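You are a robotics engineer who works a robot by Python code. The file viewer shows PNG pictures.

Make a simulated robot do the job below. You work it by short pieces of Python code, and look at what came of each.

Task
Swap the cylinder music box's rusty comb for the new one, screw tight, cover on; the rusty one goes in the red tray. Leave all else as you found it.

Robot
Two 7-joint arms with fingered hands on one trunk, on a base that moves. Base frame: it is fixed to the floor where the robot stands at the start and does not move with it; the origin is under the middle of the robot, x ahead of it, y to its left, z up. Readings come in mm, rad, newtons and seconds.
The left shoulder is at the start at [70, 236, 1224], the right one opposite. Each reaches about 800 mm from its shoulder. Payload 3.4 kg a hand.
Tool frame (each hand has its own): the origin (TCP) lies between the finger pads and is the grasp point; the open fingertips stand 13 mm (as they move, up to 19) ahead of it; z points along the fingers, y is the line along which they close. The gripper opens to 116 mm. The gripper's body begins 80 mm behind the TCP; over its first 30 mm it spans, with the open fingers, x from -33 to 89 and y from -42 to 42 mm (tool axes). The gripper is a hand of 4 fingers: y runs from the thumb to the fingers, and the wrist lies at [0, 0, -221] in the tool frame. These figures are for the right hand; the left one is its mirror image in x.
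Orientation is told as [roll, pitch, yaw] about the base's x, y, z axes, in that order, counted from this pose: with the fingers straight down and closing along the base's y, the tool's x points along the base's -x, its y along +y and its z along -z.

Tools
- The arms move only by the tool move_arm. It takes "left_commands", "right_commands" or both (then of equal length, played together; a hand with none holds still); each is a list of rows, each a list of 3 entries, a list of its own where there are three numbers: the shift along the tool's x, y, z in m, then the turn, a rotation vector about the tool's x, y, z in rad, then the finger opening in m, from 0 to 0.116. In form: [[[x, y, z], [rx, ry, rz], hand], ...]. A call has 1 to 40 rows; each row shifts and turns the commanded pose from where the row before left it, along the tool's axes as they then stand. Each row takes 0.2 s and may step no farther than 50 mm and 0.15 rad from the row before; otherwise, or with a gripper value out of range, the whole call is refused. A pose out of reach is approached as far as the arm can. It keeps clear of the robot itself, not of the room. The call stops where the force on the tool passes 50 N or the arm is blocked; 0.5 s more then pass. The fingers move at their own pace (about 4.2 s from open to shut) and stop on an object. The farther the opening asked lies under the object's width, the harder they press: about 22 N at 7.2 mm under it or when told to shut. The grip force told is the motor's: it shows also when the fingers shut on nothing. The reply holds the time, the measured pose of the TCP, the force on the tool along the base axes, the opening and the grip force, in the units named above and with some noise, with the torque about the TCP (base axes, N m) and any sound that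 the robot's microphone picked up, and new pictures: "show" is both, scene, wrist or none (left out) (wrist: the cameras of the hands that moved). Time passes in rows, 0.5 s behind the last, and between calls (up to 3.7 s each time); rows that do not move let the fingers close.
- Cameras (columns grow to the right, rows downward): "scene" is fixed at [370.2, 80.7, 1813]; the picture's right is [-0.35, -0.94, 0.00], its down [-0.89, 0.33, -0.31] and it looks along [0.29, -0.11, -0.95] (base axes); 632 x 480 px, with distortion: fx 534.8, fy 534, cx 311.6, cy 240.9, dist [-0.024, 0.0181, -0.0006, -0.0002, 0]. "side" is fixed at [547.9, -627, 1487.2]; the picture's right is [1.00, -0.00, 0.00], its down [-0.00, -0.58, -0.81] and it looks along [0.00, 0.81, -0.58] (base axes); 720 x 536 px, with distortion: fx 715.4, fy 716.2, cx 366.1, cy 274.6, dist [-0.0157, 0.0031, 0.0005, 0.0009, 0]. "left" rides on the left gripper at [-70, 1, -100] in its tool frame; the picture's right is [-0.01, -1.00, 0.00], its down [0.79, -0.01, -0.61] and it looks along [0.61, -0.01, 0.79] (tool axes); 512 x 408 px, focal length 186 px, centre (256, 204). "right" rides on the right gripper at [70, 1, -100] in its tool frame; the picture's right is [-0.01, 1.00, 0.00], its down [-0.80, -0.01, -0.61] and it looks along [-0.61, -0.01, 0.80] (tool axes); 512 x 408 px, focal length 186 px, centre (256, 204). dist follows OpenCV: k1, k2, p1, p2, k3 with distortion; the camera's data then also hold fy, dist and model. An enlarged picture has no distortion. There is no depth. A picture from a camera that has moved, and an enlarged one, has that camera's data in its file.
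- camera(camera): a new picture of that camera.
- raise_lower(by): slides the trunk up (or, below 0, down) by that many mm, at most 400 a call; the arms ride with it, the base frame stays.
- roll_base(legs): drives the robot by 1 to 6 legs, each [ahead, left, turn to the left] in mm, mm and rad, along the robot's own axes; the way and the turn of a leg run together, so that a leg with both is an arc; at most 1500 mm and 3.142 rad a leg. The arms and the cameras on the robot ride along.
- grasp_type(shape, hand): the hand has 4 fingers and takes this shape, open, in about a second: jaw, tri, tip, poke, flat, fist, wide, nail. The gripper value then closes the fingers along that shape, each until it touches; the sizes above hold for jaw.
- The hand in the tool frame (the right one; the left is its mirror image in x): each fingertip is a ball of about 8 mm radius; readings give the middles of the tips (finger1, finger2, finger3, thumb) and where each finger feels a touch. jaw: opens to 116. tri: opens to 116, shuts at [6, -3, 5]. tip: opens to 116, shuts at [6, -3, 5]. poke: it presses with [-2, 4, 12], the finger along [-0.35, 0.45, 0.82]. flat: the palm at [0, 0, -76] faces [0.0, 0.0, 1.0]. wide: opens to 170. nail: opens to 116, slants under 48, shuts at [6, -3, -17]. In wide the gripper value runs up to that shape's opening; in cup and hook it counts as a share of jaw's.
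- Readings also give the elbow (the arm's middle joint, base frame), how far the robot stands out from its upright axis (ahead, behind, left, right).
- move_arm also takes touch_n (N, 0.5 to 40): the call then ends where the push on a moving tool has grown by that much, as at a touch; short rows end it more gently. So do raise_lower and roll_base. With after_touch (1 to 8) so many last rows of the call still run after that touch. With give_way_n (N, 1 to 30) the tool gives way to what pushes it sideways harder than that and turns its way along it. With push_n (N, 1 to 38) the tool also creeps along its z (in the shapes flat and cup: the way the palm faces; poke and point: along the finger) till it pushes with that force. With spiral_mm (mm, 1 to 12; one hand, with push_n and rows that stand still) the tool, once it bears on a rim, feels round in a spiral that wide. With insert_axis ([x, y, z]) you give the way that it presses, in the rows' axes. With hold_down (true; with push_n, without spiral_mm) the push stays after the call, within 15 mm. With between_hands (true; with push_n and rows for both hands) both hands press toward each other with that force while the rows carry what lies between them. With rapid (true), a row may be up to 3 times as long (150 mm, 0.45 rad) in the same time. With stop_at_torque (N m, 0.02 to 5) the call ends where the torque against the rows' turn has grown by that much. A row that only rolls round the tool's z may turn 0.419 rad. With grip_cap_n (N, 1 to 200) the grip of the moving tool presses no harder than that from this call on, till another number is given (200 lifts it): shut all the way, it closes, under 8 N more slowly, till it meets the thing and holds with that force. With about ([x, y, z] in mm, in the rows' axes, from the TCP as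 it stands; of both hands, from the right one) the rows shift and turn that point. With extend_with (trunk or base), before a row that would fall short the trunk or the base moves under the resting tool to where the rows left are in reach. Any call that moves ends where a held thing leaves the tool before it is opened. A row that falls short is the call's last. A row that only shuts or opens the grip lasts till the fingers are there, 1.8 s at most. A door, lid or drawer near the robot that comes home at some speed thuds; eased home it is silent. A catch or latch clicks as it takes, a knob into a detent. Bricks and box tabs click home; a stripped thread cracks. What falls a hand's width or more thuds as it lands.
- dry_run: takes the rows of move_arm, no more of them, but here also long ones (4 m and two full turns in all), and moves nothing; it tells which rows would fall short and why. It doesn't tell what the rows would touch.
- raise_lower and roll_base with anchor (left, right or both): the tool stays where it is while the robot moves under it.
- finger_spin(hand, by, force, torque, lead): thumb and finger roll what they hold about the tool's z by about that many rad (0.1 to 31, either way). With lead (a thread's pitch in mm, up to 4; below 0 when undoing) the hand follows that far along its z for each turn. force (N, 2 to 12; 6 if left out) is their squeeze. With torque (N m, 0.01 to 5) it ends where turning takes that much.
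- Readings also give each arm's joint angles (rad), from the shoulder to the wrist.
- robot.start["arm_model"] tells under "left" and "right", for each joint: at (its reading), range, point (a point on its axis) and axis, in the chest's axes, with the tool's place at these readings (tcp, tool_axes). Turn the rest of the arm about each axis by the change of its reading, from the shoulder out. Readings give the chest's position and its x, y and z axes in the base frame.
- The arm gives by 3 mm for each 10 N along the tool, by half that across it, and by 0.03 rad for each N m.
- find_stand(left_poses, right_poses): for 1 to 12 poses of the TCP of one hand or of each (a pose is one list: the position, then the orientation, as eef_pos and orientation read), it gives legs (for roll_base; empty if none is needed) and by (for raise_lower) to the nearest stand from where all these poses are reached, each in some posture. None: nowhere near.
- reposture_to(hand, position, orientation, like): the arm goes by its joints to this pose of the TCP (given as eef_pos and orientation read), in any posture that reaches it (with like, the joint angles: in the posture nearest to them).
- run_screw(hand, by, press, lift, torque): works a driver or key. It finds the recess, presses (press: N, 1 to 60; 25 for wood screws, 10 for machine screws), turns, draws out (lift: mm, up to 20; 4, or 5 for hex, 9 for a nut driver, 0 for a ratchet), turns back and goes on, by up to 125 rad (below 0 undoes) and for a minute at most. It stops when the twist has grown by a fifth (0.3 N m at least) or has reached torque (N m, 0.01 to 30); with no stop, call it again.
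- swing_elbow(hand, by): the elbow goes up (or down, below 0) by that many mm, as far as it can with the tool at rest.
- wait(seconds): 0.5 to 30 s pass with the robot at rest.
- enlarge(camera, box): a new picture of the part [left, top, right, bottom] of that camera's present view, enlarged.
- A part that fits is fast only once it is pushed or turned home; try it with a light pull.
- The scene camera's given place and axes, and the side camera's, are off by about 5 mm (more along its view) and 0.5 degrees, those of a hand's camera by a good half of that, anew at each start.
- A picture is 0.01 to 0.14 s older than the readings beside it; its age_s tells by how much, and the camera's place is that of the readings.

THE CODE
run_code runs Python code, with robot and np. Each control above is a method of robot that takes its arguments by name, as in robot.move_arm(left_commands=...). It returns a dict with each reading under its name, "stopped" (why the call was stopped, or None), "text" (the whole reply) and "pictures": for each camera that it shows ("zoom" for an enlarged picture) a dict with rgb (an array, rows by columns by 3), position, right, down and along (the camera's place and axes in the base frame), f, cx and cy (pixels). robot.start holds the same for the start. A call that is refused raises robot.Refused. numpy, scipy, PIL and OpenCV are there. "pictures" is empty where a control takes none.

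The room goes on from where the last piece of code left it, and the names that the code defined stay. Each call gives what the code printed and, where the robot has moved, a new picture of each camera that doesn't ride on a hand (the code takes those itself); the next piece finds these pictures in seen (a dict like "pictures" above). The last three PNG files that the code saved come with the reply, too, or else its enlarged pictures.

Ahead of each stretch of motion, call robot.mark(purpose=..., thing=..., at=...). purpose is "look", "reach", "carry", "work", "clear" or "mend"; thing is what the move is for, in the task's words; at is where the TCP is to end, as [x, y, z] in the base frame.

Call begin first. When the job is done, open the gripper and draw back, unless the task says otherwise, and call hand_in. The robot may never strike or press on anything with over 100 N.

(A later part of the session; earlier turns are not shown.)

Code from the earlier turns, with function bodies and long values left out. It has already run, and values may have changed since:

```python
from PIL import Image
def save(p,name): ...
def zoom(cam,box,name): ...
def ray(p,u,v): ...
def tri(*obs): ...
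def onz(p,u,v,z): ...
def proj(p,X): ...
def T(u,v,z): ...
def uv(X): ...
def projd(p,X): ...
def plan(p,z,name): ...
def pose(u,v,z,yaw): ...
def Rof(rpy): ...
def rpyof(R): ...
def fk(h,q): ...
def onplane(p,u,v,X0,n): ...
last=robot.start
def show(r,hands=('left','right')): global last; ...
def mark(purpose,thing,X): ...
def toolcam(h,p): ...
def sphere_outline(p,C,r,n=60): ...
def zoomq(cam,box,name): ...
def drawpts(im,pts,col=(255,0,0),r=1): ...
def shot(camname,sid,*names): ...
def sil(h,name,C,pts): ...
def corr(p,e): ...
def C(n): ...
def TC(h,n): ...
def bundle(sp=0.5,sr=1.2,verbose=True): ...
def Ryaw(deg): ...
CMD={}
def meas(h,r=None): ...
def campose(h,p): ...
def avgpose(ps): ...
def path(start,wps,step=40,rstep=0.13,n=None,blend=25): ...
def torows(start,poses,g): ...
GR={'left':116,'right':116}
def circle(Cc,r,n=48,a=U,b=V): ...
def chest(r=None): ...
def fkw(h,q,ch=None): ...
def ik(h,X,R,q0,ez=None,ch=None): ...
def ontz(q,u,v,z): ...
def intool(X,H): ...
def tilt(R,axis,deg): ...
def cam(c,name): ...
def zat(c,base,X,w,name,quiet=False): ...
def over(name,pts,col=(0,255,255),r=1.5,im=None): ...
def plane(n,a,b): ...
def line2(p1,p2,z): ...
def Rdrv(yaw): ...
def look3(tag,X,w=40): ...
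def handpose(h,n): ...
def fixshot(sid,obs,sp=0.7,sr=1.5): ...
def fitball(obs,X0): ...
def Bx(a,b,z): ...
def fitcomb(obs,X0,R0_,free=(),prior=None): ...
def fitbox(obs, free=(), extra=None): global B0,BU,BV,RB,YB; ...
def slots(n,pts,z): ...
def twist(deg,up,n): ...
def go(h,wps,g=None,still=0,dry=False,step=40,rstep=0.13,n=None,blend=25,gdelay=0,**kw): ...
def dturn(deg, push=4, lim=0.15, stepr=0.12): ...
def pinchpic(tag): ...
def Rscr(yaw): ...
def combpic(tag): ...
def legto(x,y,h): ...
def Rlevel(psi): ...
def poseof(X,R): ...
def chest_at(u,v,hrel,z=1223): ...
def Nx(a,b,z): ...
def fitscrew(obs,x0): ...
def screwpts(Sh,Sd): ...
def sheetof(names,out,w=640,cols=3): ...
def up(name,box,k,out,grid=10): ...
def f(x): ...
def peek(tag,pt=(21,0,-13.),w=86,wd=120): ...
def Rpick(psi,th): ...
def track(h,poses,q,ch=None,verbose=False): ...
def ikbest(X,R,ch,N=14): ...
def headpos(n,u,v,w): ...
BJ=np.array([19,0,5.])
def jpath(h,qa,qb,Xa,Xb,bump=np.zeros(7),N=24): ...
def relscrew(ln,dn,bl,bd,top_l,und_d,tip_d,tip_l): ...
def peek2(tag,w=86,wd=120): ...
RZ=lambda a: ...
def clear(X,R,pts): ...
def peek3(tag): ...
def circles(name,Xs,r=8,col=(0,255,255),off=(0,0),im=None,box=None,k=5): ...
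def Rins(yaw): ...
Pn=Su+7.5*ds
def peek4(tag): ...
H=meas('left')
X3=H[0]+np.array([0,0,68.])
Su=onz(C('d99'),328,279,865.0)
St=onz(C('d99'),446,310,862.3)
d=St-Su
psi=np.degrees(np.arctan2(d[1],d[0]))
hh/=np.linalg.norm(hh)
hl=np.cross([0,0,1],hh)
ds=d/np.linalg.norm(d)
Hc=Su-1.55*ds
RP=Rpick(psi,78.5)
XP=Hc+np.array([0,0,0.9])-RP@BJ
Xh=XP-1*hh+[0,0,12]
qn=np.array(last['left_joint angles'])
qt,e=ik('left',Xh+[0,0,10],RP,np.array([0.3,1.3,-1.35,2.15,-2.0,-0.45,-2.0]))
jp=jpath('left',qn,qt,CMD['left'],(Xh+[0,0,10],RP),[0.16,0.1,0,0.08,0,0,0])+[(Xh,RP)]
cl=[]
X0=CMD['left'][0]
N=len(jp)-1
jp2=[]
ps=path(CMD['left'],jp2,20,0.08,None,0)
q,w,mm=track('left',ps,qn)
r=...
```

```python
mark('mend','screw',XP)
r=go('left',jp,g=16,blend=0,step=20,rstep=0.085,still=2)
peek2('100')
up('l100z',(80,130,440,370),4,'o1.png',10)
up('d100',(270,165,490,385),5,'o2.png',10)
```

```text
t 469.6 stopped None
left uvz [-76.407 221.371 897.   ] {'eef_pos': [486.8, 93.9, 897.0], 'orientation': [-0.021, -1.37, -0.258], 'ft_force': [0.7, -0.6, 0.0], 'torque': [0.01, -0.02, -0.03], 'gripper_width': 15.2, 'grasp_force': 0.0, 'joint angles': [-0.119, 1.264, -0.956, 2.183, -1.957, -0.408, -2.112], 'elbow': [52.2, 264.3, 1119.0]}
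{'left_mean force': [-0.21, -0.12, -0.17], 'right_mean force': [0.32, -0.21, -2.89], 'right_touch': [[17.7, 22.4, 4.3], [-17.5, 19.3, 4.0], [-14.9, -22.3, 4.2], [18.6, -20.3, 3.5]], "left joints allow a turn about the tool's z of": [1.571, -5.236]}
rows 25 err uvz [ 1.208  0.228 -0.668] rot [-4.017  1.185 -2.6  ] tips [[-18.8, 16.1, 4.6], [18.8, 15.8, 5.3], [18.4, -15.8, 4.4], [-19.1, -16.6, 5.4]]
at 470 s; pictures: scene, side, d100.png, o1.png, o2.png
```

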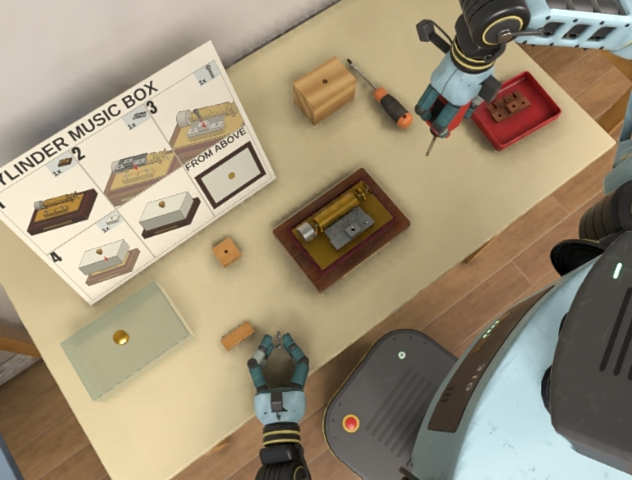

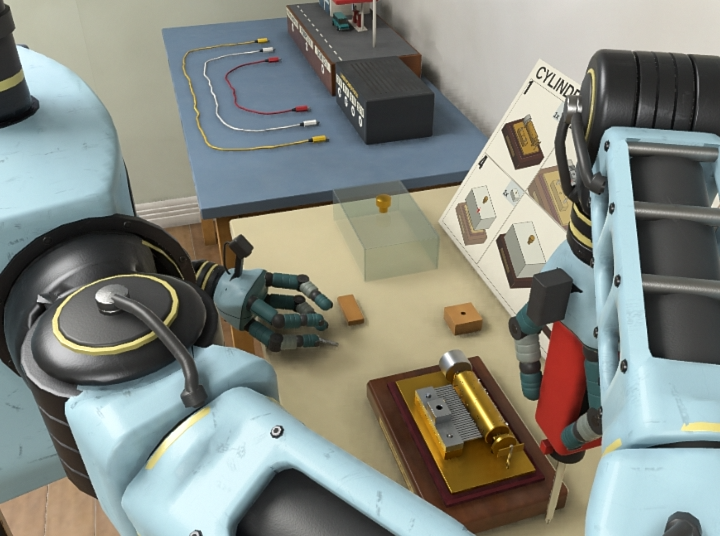

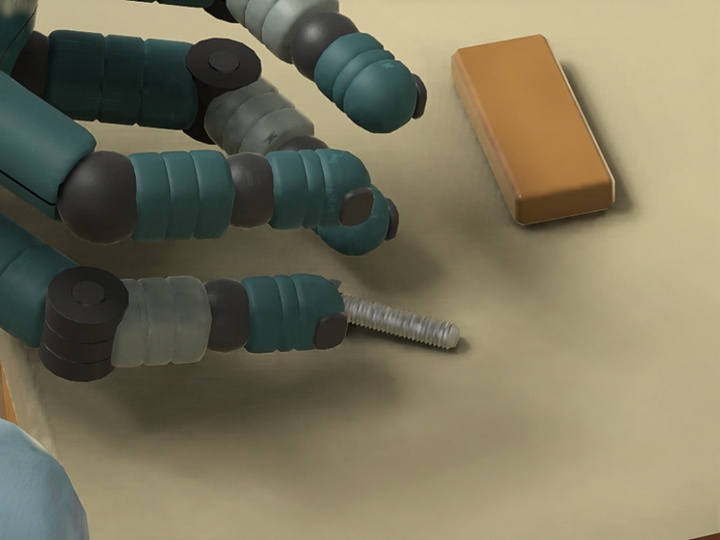

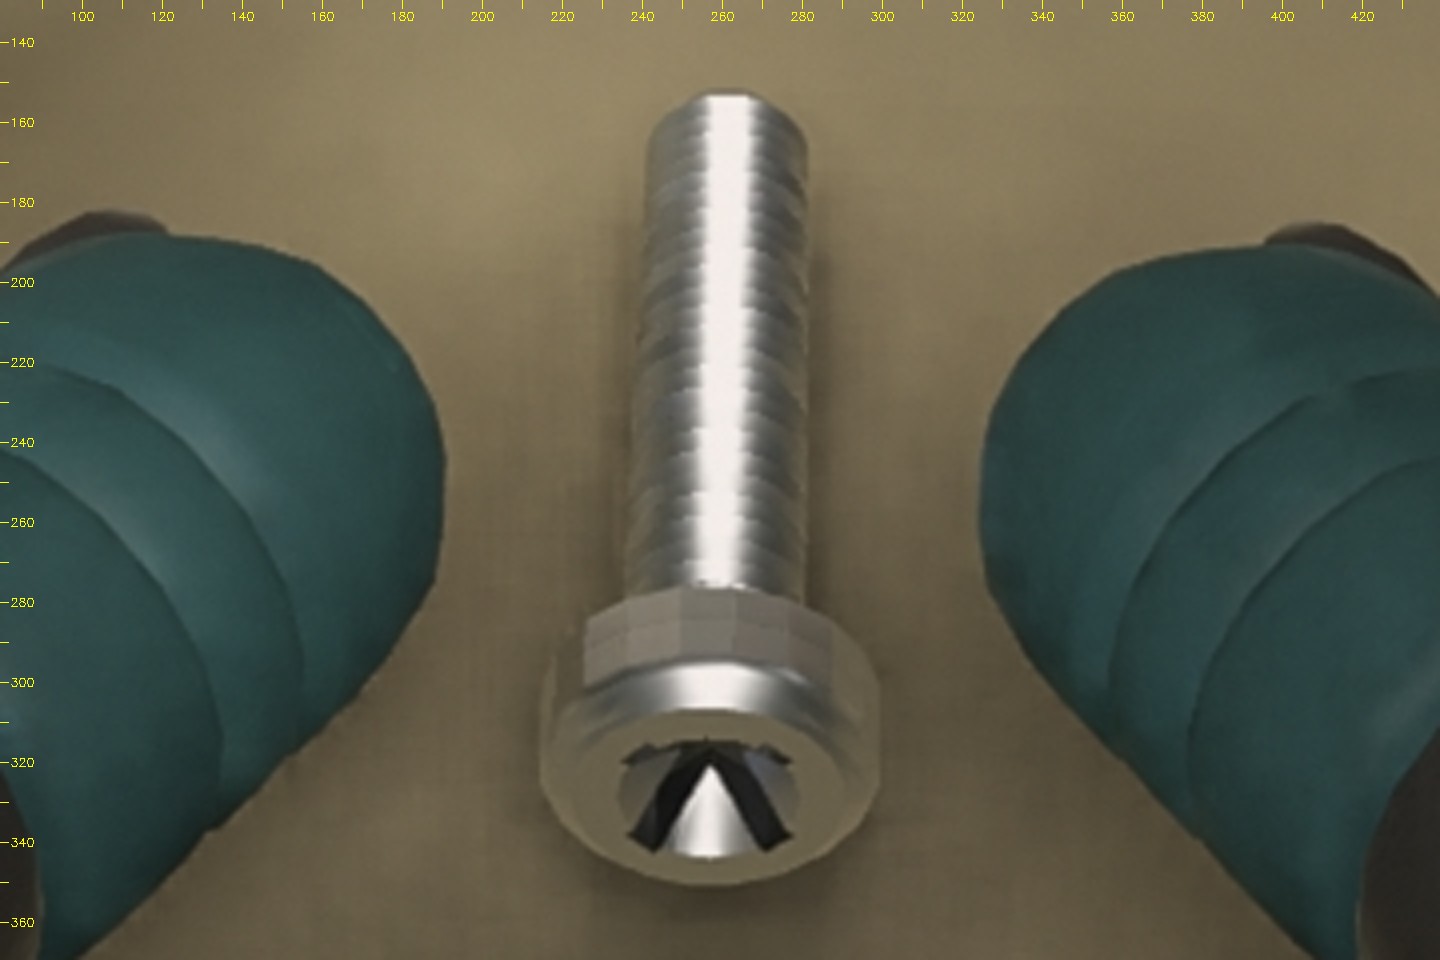

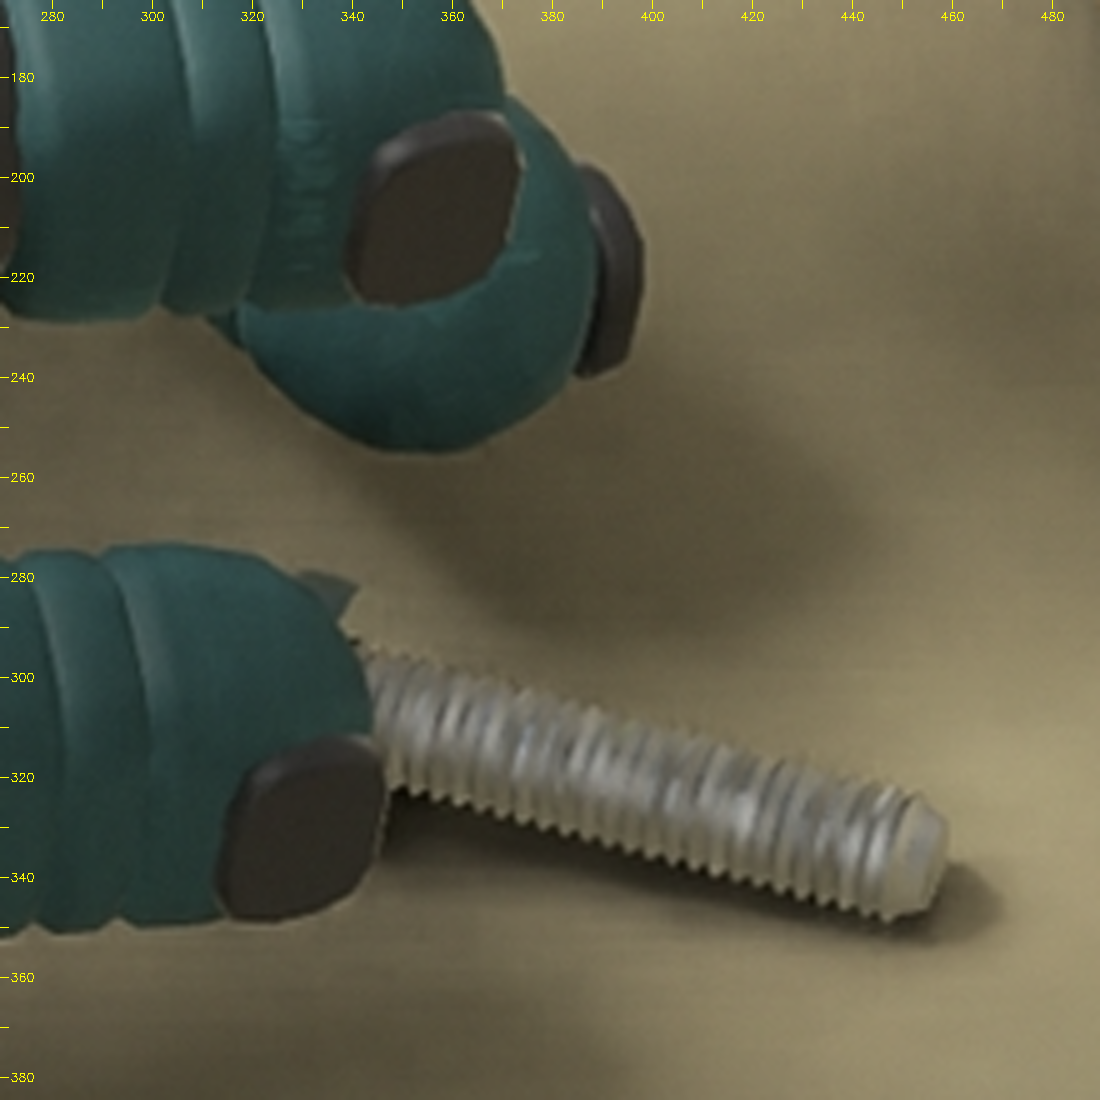

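```python
Bm,Ht,ds=relscrew('l100z','d100',(257.3,258),(331,264.8),(257,328.5),(337,305),(455.5,336.5),(261,162))
dlt=Ht+2.85*ds-Bm;print(dlt@hh,dlt@hl,dlt[2])
H=avgpose([meas('left'),handpose('left','l100z'),handpose('left','l100')]);CMD['left']=H
if abs(dlt[2]+11.8)<2:
    X1=H[0]+dlt+[0,0,1.5]
    r=go('left',[(X1,H[1])],g=16,n=6,still=2,touch_n=6)
    peek2('101')
    up('l101z',(80,100,440,340),4,'o1.png',10)
    up('d101',(270,165,490,385),5,'o2.png',10)
```

```text
balls [19.506 -0.302  4.891] [-74.851 221.89  875.621] [0.8, 0.8]
[ 0.357  0.46   0.    -0.054  0.844 -0.74   0.104 -0.015  0.094  0.093]
head top rel. balls (tool axes) [11.033 -0.018 -1.012] dir [-0.091 -0.001  0.996] len 31.89279320703205 uv [-77.599 223.529 865.014]
-0.366816924553445 -0.06682636387216635 -10.921892807927975
t 471.4 stopped None
left uvz [-77.385 220.508 887.4  ] {'eef_pos': [486.1, 92.8, 887.4], 'orientation': [-0.025, -1.37, -0.254], 'ft_force': [-0.3, -0.8, 0.2], 'torque': [0.04, -0.01, 0.0], 'gripper_width': 15.2, 'grasp_force': 0.1, 'joint angles': [-0.108, 1.241, -0.974, 2.152, -1.991, -0.414, -2.086], 'elbow': [56.3, 261.3, 1110.8]}
{'left_mean force': [-0.27, 0.24, -0.03], 'right_mean force': [0.29, -0.29, -3.42], 'right_touch': [[17.6, 22.5, 4.0], [-17.9, 18.6, 4.9], [-14.9, -22.2, 3.4], [18.9, -20.1, 4.4]], "left joints allow a turn about the tool's z of": [1.571, -5.061]}
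rows 8 err uvz [-1.303 -1.878  0.682] rot [-0.86  -0.267 -1.242] tips [[-18.8, 16.1, 4.6], [18.8, 15.8, 5.3], [18.4, -15.8, 4.4], [-19.1, -16.6, 5.4]]
at 471 s; pictures: scene, side, d101.png, o1.png, o2.png
```

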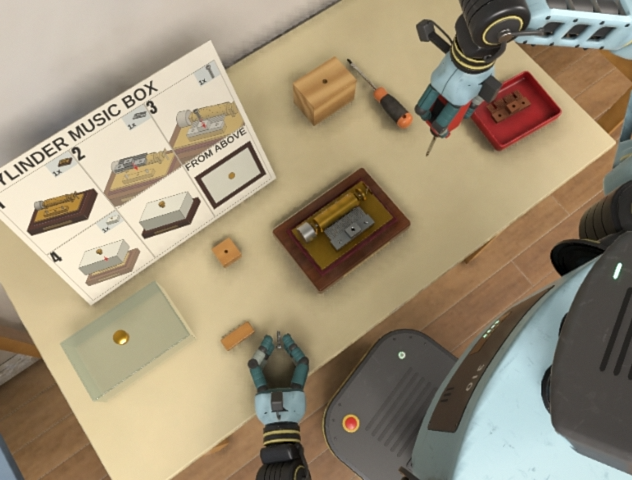

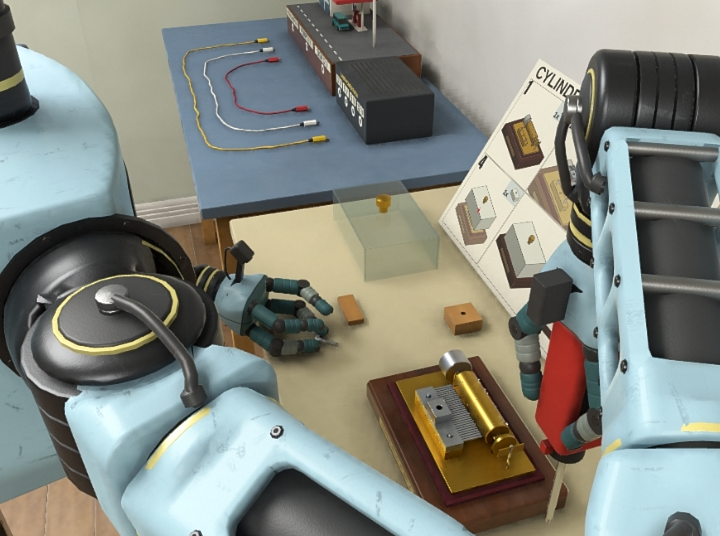

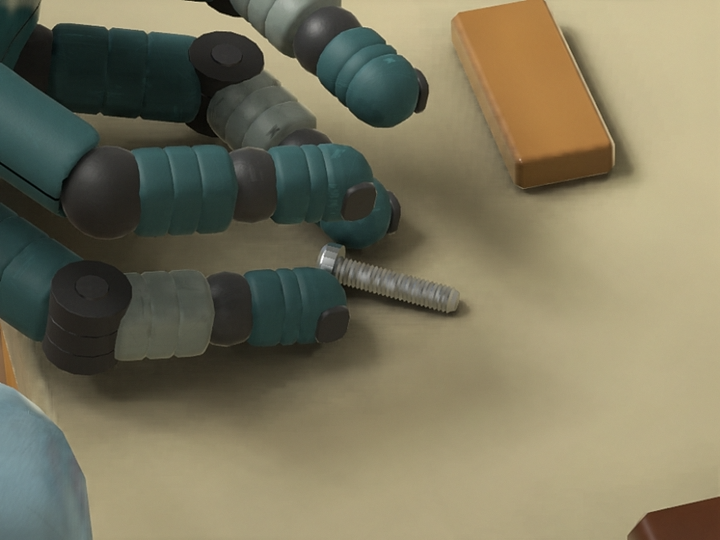

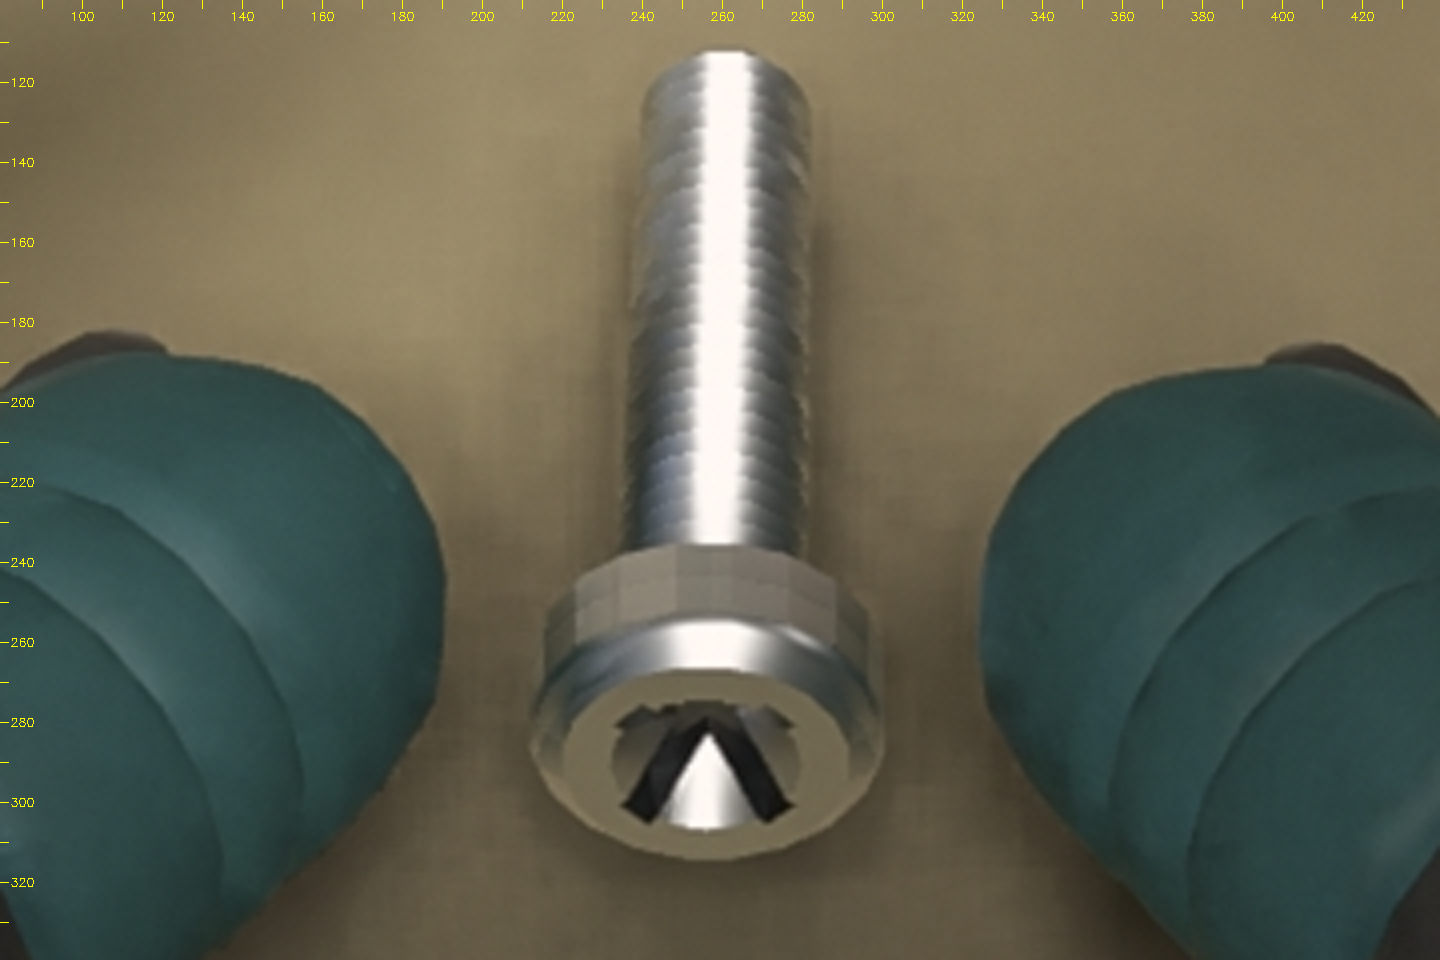

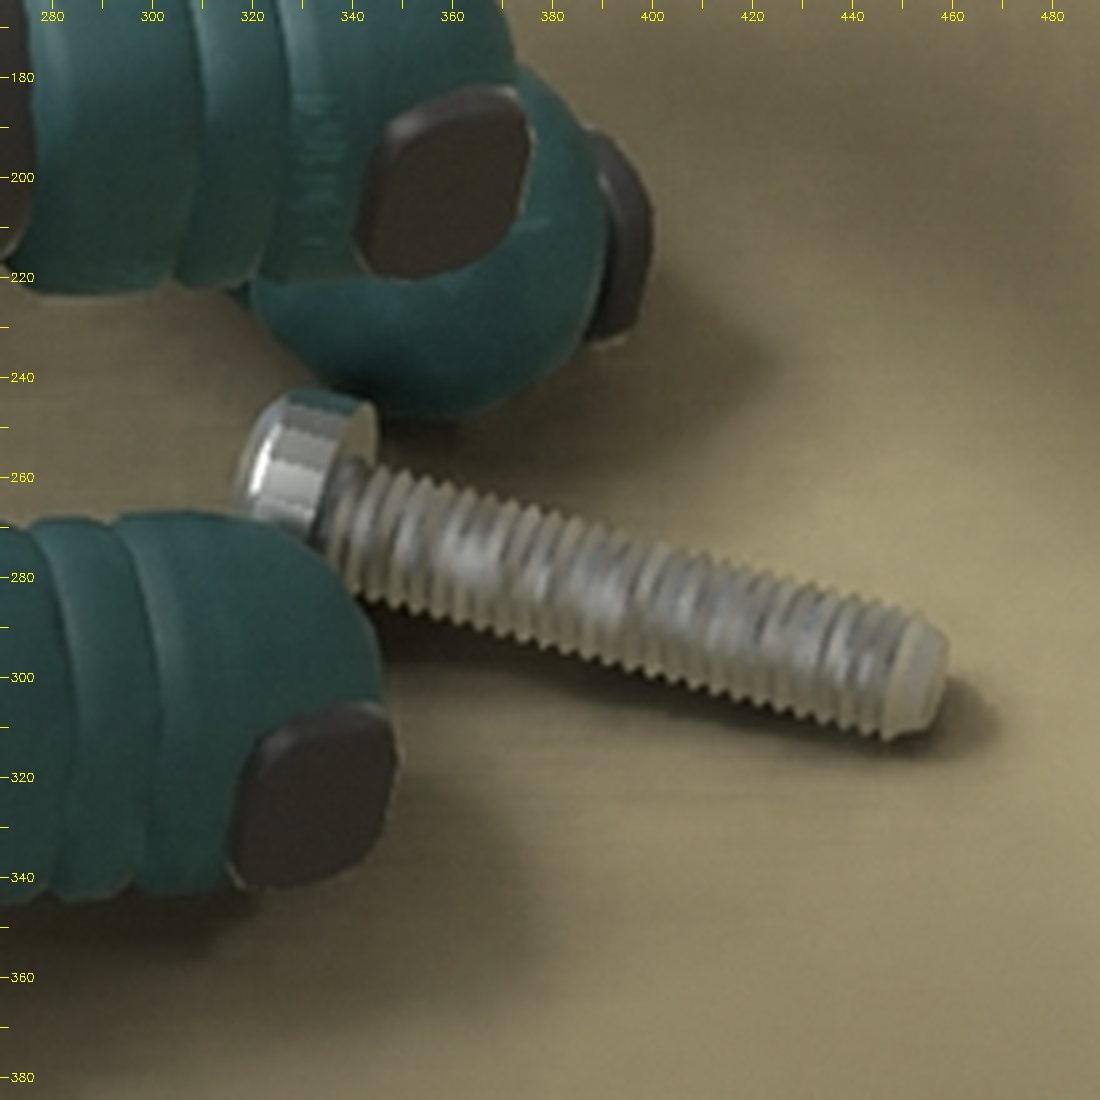

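```python
Bm,Ht,ds=relscrew('l101z','d101',(257.3,258),(333.3,258.3),(256.3,290.5),(337.5,268),(455.5,300),(260.5,122))
dlt=Ht+2.85*ds-Bm;print(dlt@hh,dlt@hl,dlt[2])
H=meas('left')
dX=H[1].T@(np.array([0,0,-1.0]))/1000
rows=[[[float(x) for x in dX/2],[0,0,0],0.008]]*2+[[[0,0,0],[0,0,0],0.008]]*3
r=robot.move_arm(left_commands=rows);GR['left']=8;show(r,['left']);print(r['left_fingertips'])
peek2('102')
up('l102z',(130,100,390,340),4,'o1.png',10)
up('d102',(270,165,490,385),5,'o2.png',10)
```

```text
balls [18.056  0.272  4.309] [-75.849 219.742 868.211] [0.1, 0.1]
[ 0.209  0.264 -0.    -0.08   0.497 -0.475  0.461 -0.424  0.294  0.331]
head top rel. balls (tool axes) [ 2.631  0.044 -2.921] dir [-0.09   0.001  0.996] len 31.840387169688043 uv [-78.712 221.558 866.219]
-0.5578583947398807 0.034159187821190394 -2.3100424827550796
t 473.4 stopped None
left uvz [-78.674 221.089 885.6  ] {'eef_pos': [484.7, 93.0, 885.6], 'orientation': [-0.02, -1.369, -0.259], 'ft_force': [-0.8, -1.4, 2.6], 'torque': [0.0, 0.04, -0.03], 'gripper_width': 13.4, 'grasp_force': 9.4, 'joint angles': [-0.106, 1.239, -0.977, 2.147, -2.0, -0.417, -2.079], 'elbow': [52.7, 261.0, 1112.2]}
{'left_mean force': [-0.31, 0.2, 3.49], 'left_touch': [None, [21.6, 5.5, 4.2], [19.3, -7.1, 5.2], None], 'right_mean force': [0.13, 0.0, -3.32], 'right_touch': [[17.5, 22.5, 4.2], [-17.8, 18.7, 4.4], [-14.6, -21.1, 2.8], [18.9, -20.1, 3.6]], "left joints allow a turn about the tool's z of": [1.571, -5.061]}
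[[-18.5, 7.6, 2.7], [19.4, 12.5, 3.8], [19.0, -12.9, 4.2], [-19.7, -12.9, 3.2]]
at 474 s; pictures: scene, side, d102.png, o1.png, o2.png
```

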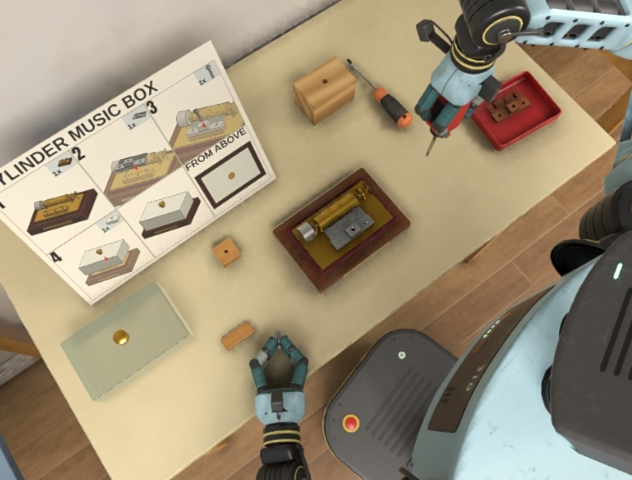

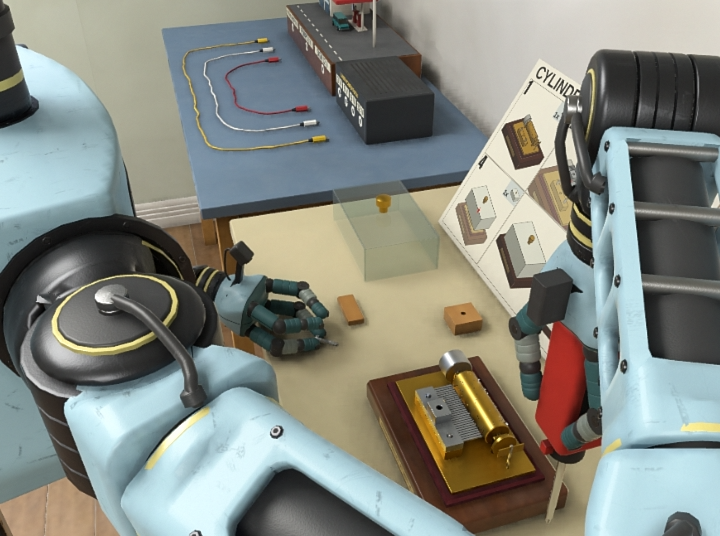

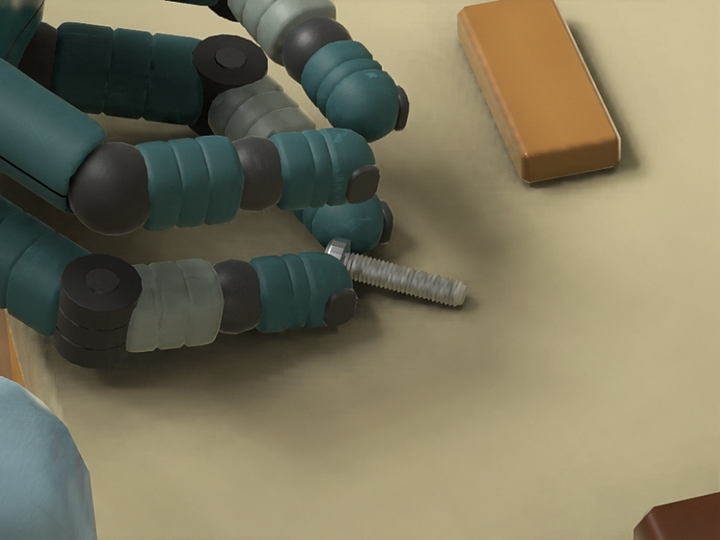

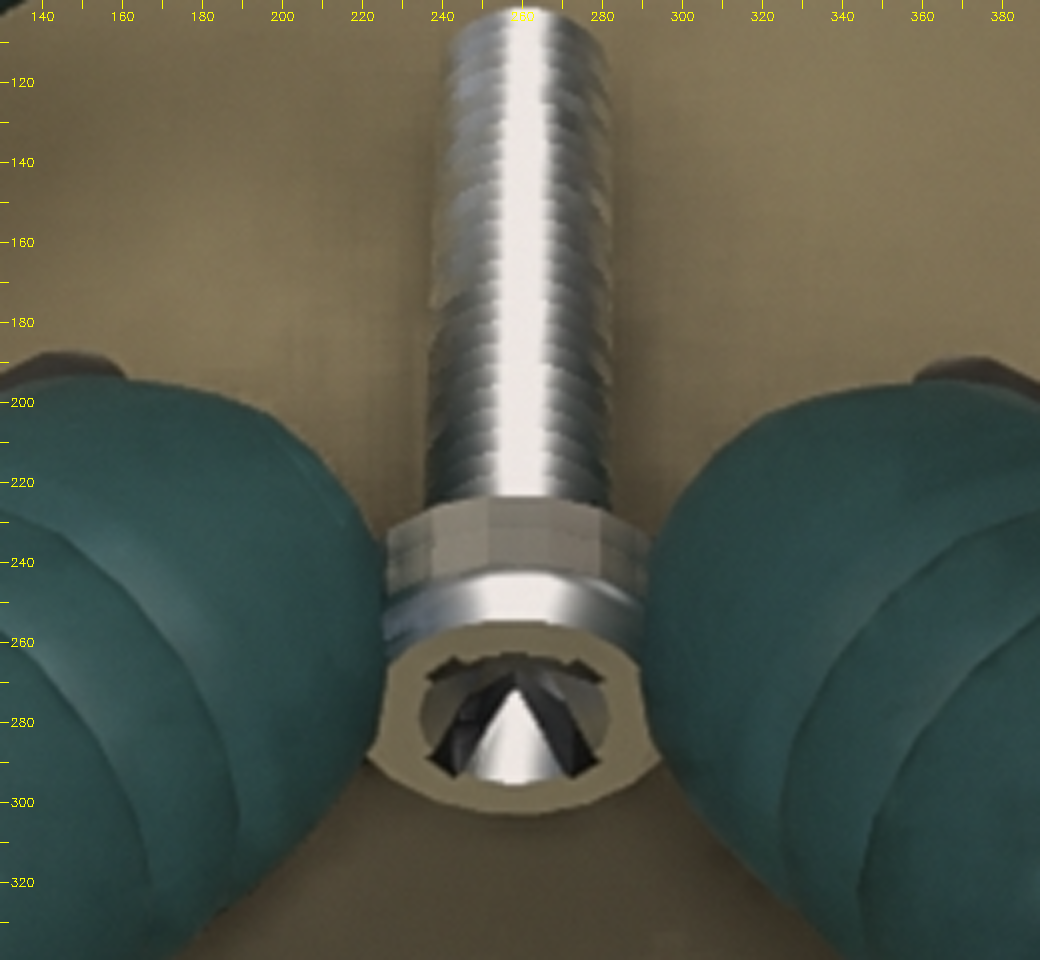

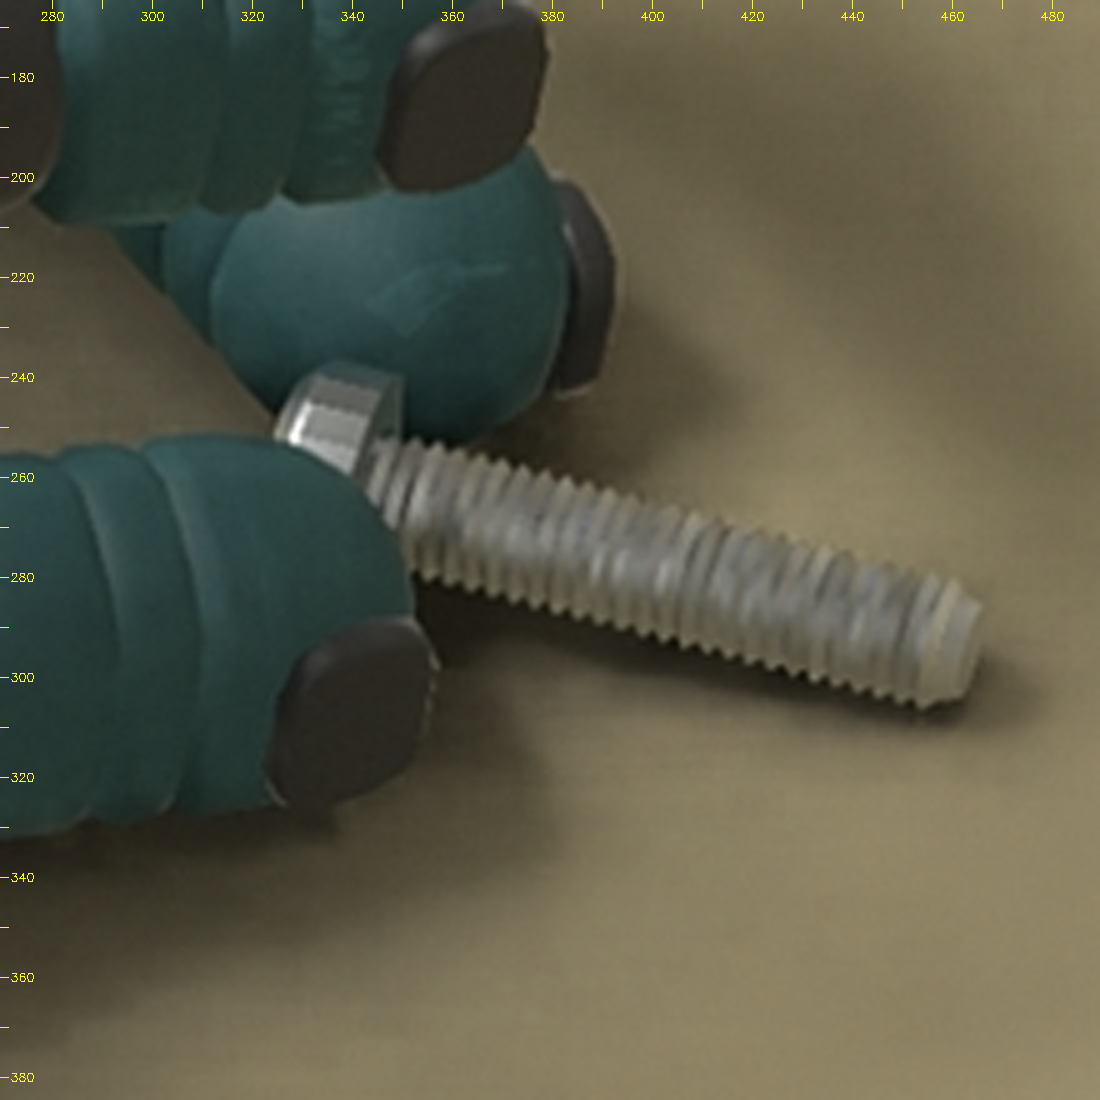

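```python
rows=[[[0,0,0],[0,0,0],0.008]]*3
r=robot.move_arm(left_commands=rows,grip_cap_n=1);show(r,['left']);print(r['left_fingertips'])
peek2('103')
up('l103z',(130,100,390,340),4,'o1.png',10)
```

```text
t 474.7 stopped None
left uvz [-78.798 221.021 885.5  ] {'eef_pos': [484.6, 92.9, 885.5], 'orientation': [-0.023, -1.368, -0.257], 'ft_force': [-0.2, 0.6, 2.3], 'torque': [0.01, 0.0, 0.01], 'gripper_width': 13.7, 'grasp_force': 1.2, 'joint angles': [-0.108, 1.239, -0.977, 2.147, -2.0, -0.417, -2.08], 'elbow': [55.2, 263.1, 1113.2]}
{'left_mean force': [-0.18, 0.14, 2.93], 'left_touch': [None, [22.5, 7.7, 5.3], [21.9, -8.3, 5.0], None], 'right_mean force': [-0.09, -0.09, -3.06], 'right_touch': [[18.4, 21.4, 4.3], [-17.7, 19.2, 3.8], [-14.4, -21.4, 3.8], [18.4, -20.4, 3.5]], "left joints allow a turn about the tool's z of": [1.571, -5.061]}
[[-19.4, 10.7, 4.1], [19.4, 12.5, 3.8], [19.2, -12.6, 3.3], [-19.7, -13.4, 2.5]]
at 475 s; pictures: scene, side, l103z.png, d103.png, o1.png
```

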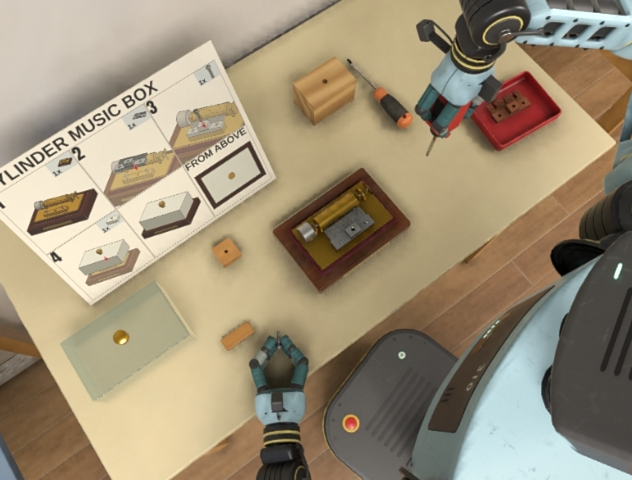

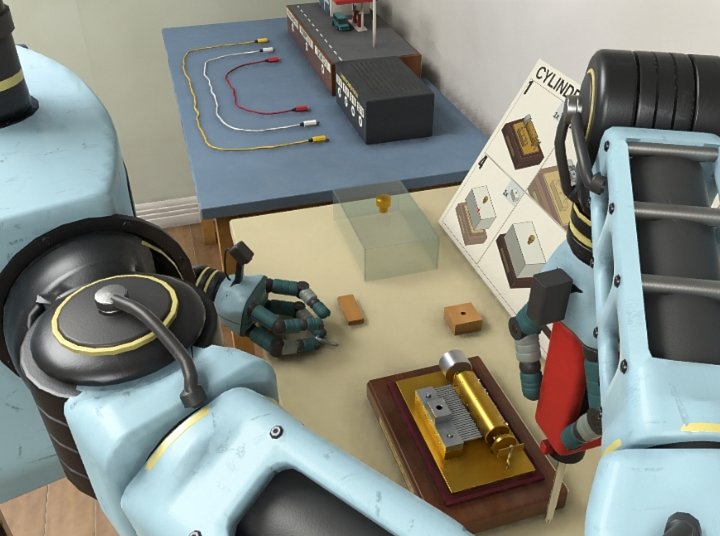

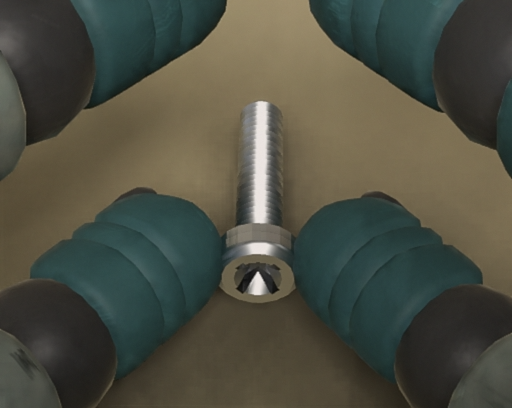

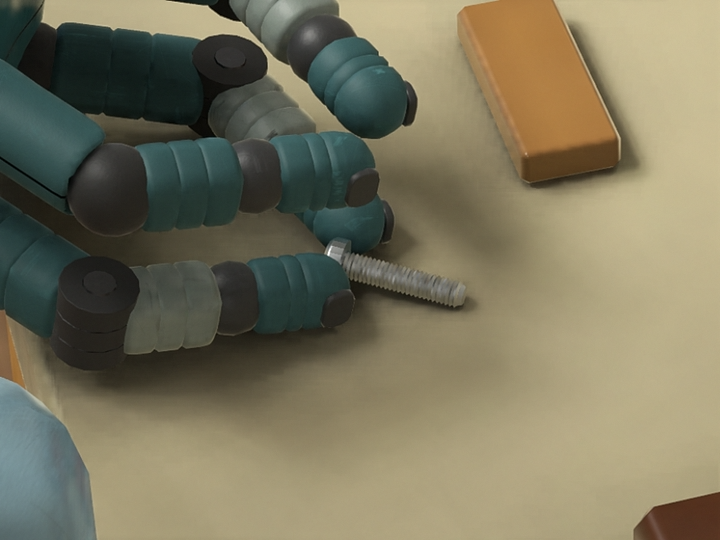

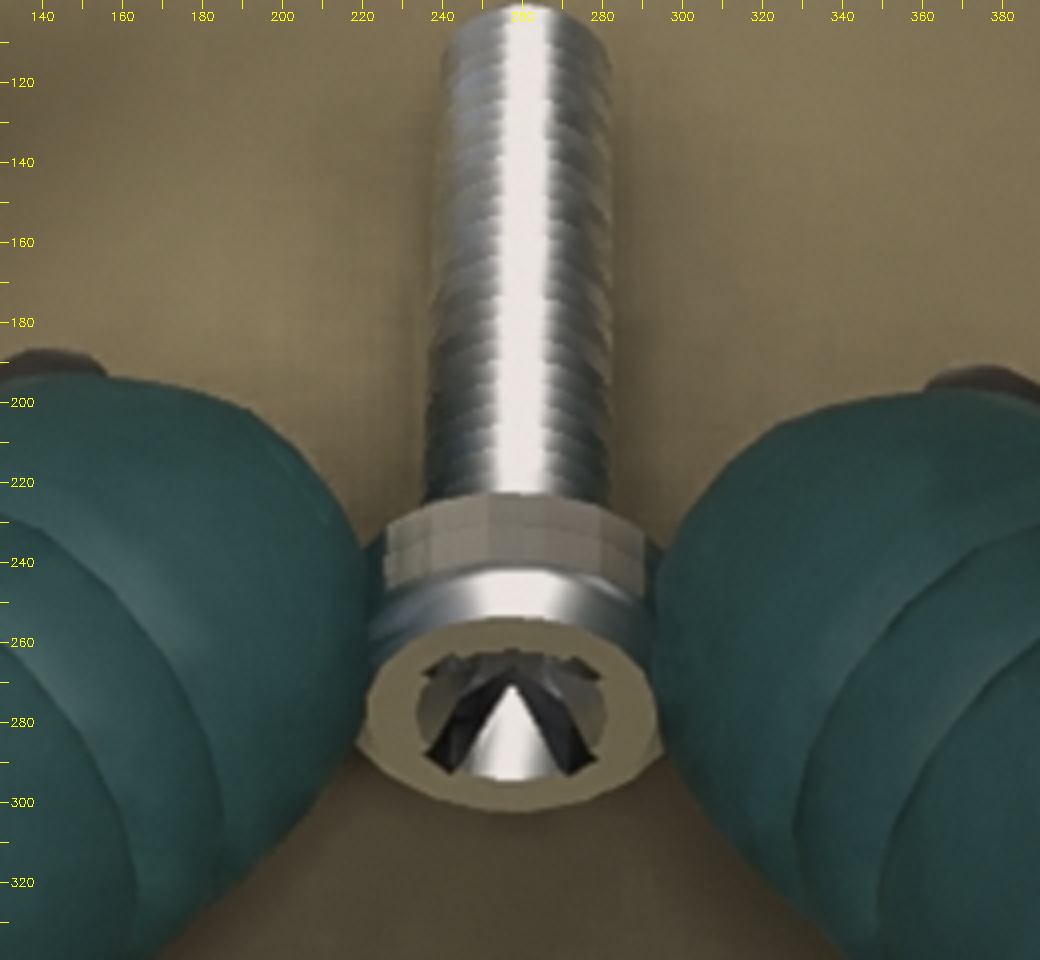

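```python
H=meas('left')
dX=H[1].T@(np.array([0,0,5.5]))/1000
rows=[[[float(x) for x in dX/2],[0,0,0],0.008]]*2
r=robot.move_arm(left_commands=rows);show(r,['left']);print(r['left_fingertips'])
zoom('left',[207,172,293,241],'l104a');shot('left','l104a','l104a')
peek2('104')
a=up('l104a',(160,100,360,350),4,None,10);b=up('l104z',(160,100,360,350),4,None,10)
Image.fromarray(np.hstack([a,b])).save('o1.png')
up('d104',(270,165,490,385),5,'o2.png',10)
```

```text
t 475.7 stopped None
left uvz [-77.885 223.463 890.9  ] {'eef_pos': [484.8, 95.5, 890.9], 'orientation': [-0.025, -1.368, -0.255], 'ft_force': [-0.1, 0.3, -0.2], 'torque': [-0.01, -0.01, 0.03], 'gripper_width': 10.2, 'grasp_force': 1.4, 'joint angles': [-0.115, 1.255, -0.967, 2.168, -1.979, -0.415, -2.093], 'elbow': [54.4, 261.4, 1116.7]}
{'right_touch': [[17.9, 21.2, 3.6], [-18.2, 19.4, 4.1], [-14.1, -21.8, 3.9], [19.0, -20.2, 3.9]], "left joints allow a turn about the tool's z of": [1.571, -5.236]}
[[-19.4, 10.7, 4.1], [19.4, 12.5, 3.8], [19.1, -12.1, 3.4], [-18.6, -12.7, 4.1]]
at 476 s; pictures: scene, side, d104.png, o1.png, o2.png
```

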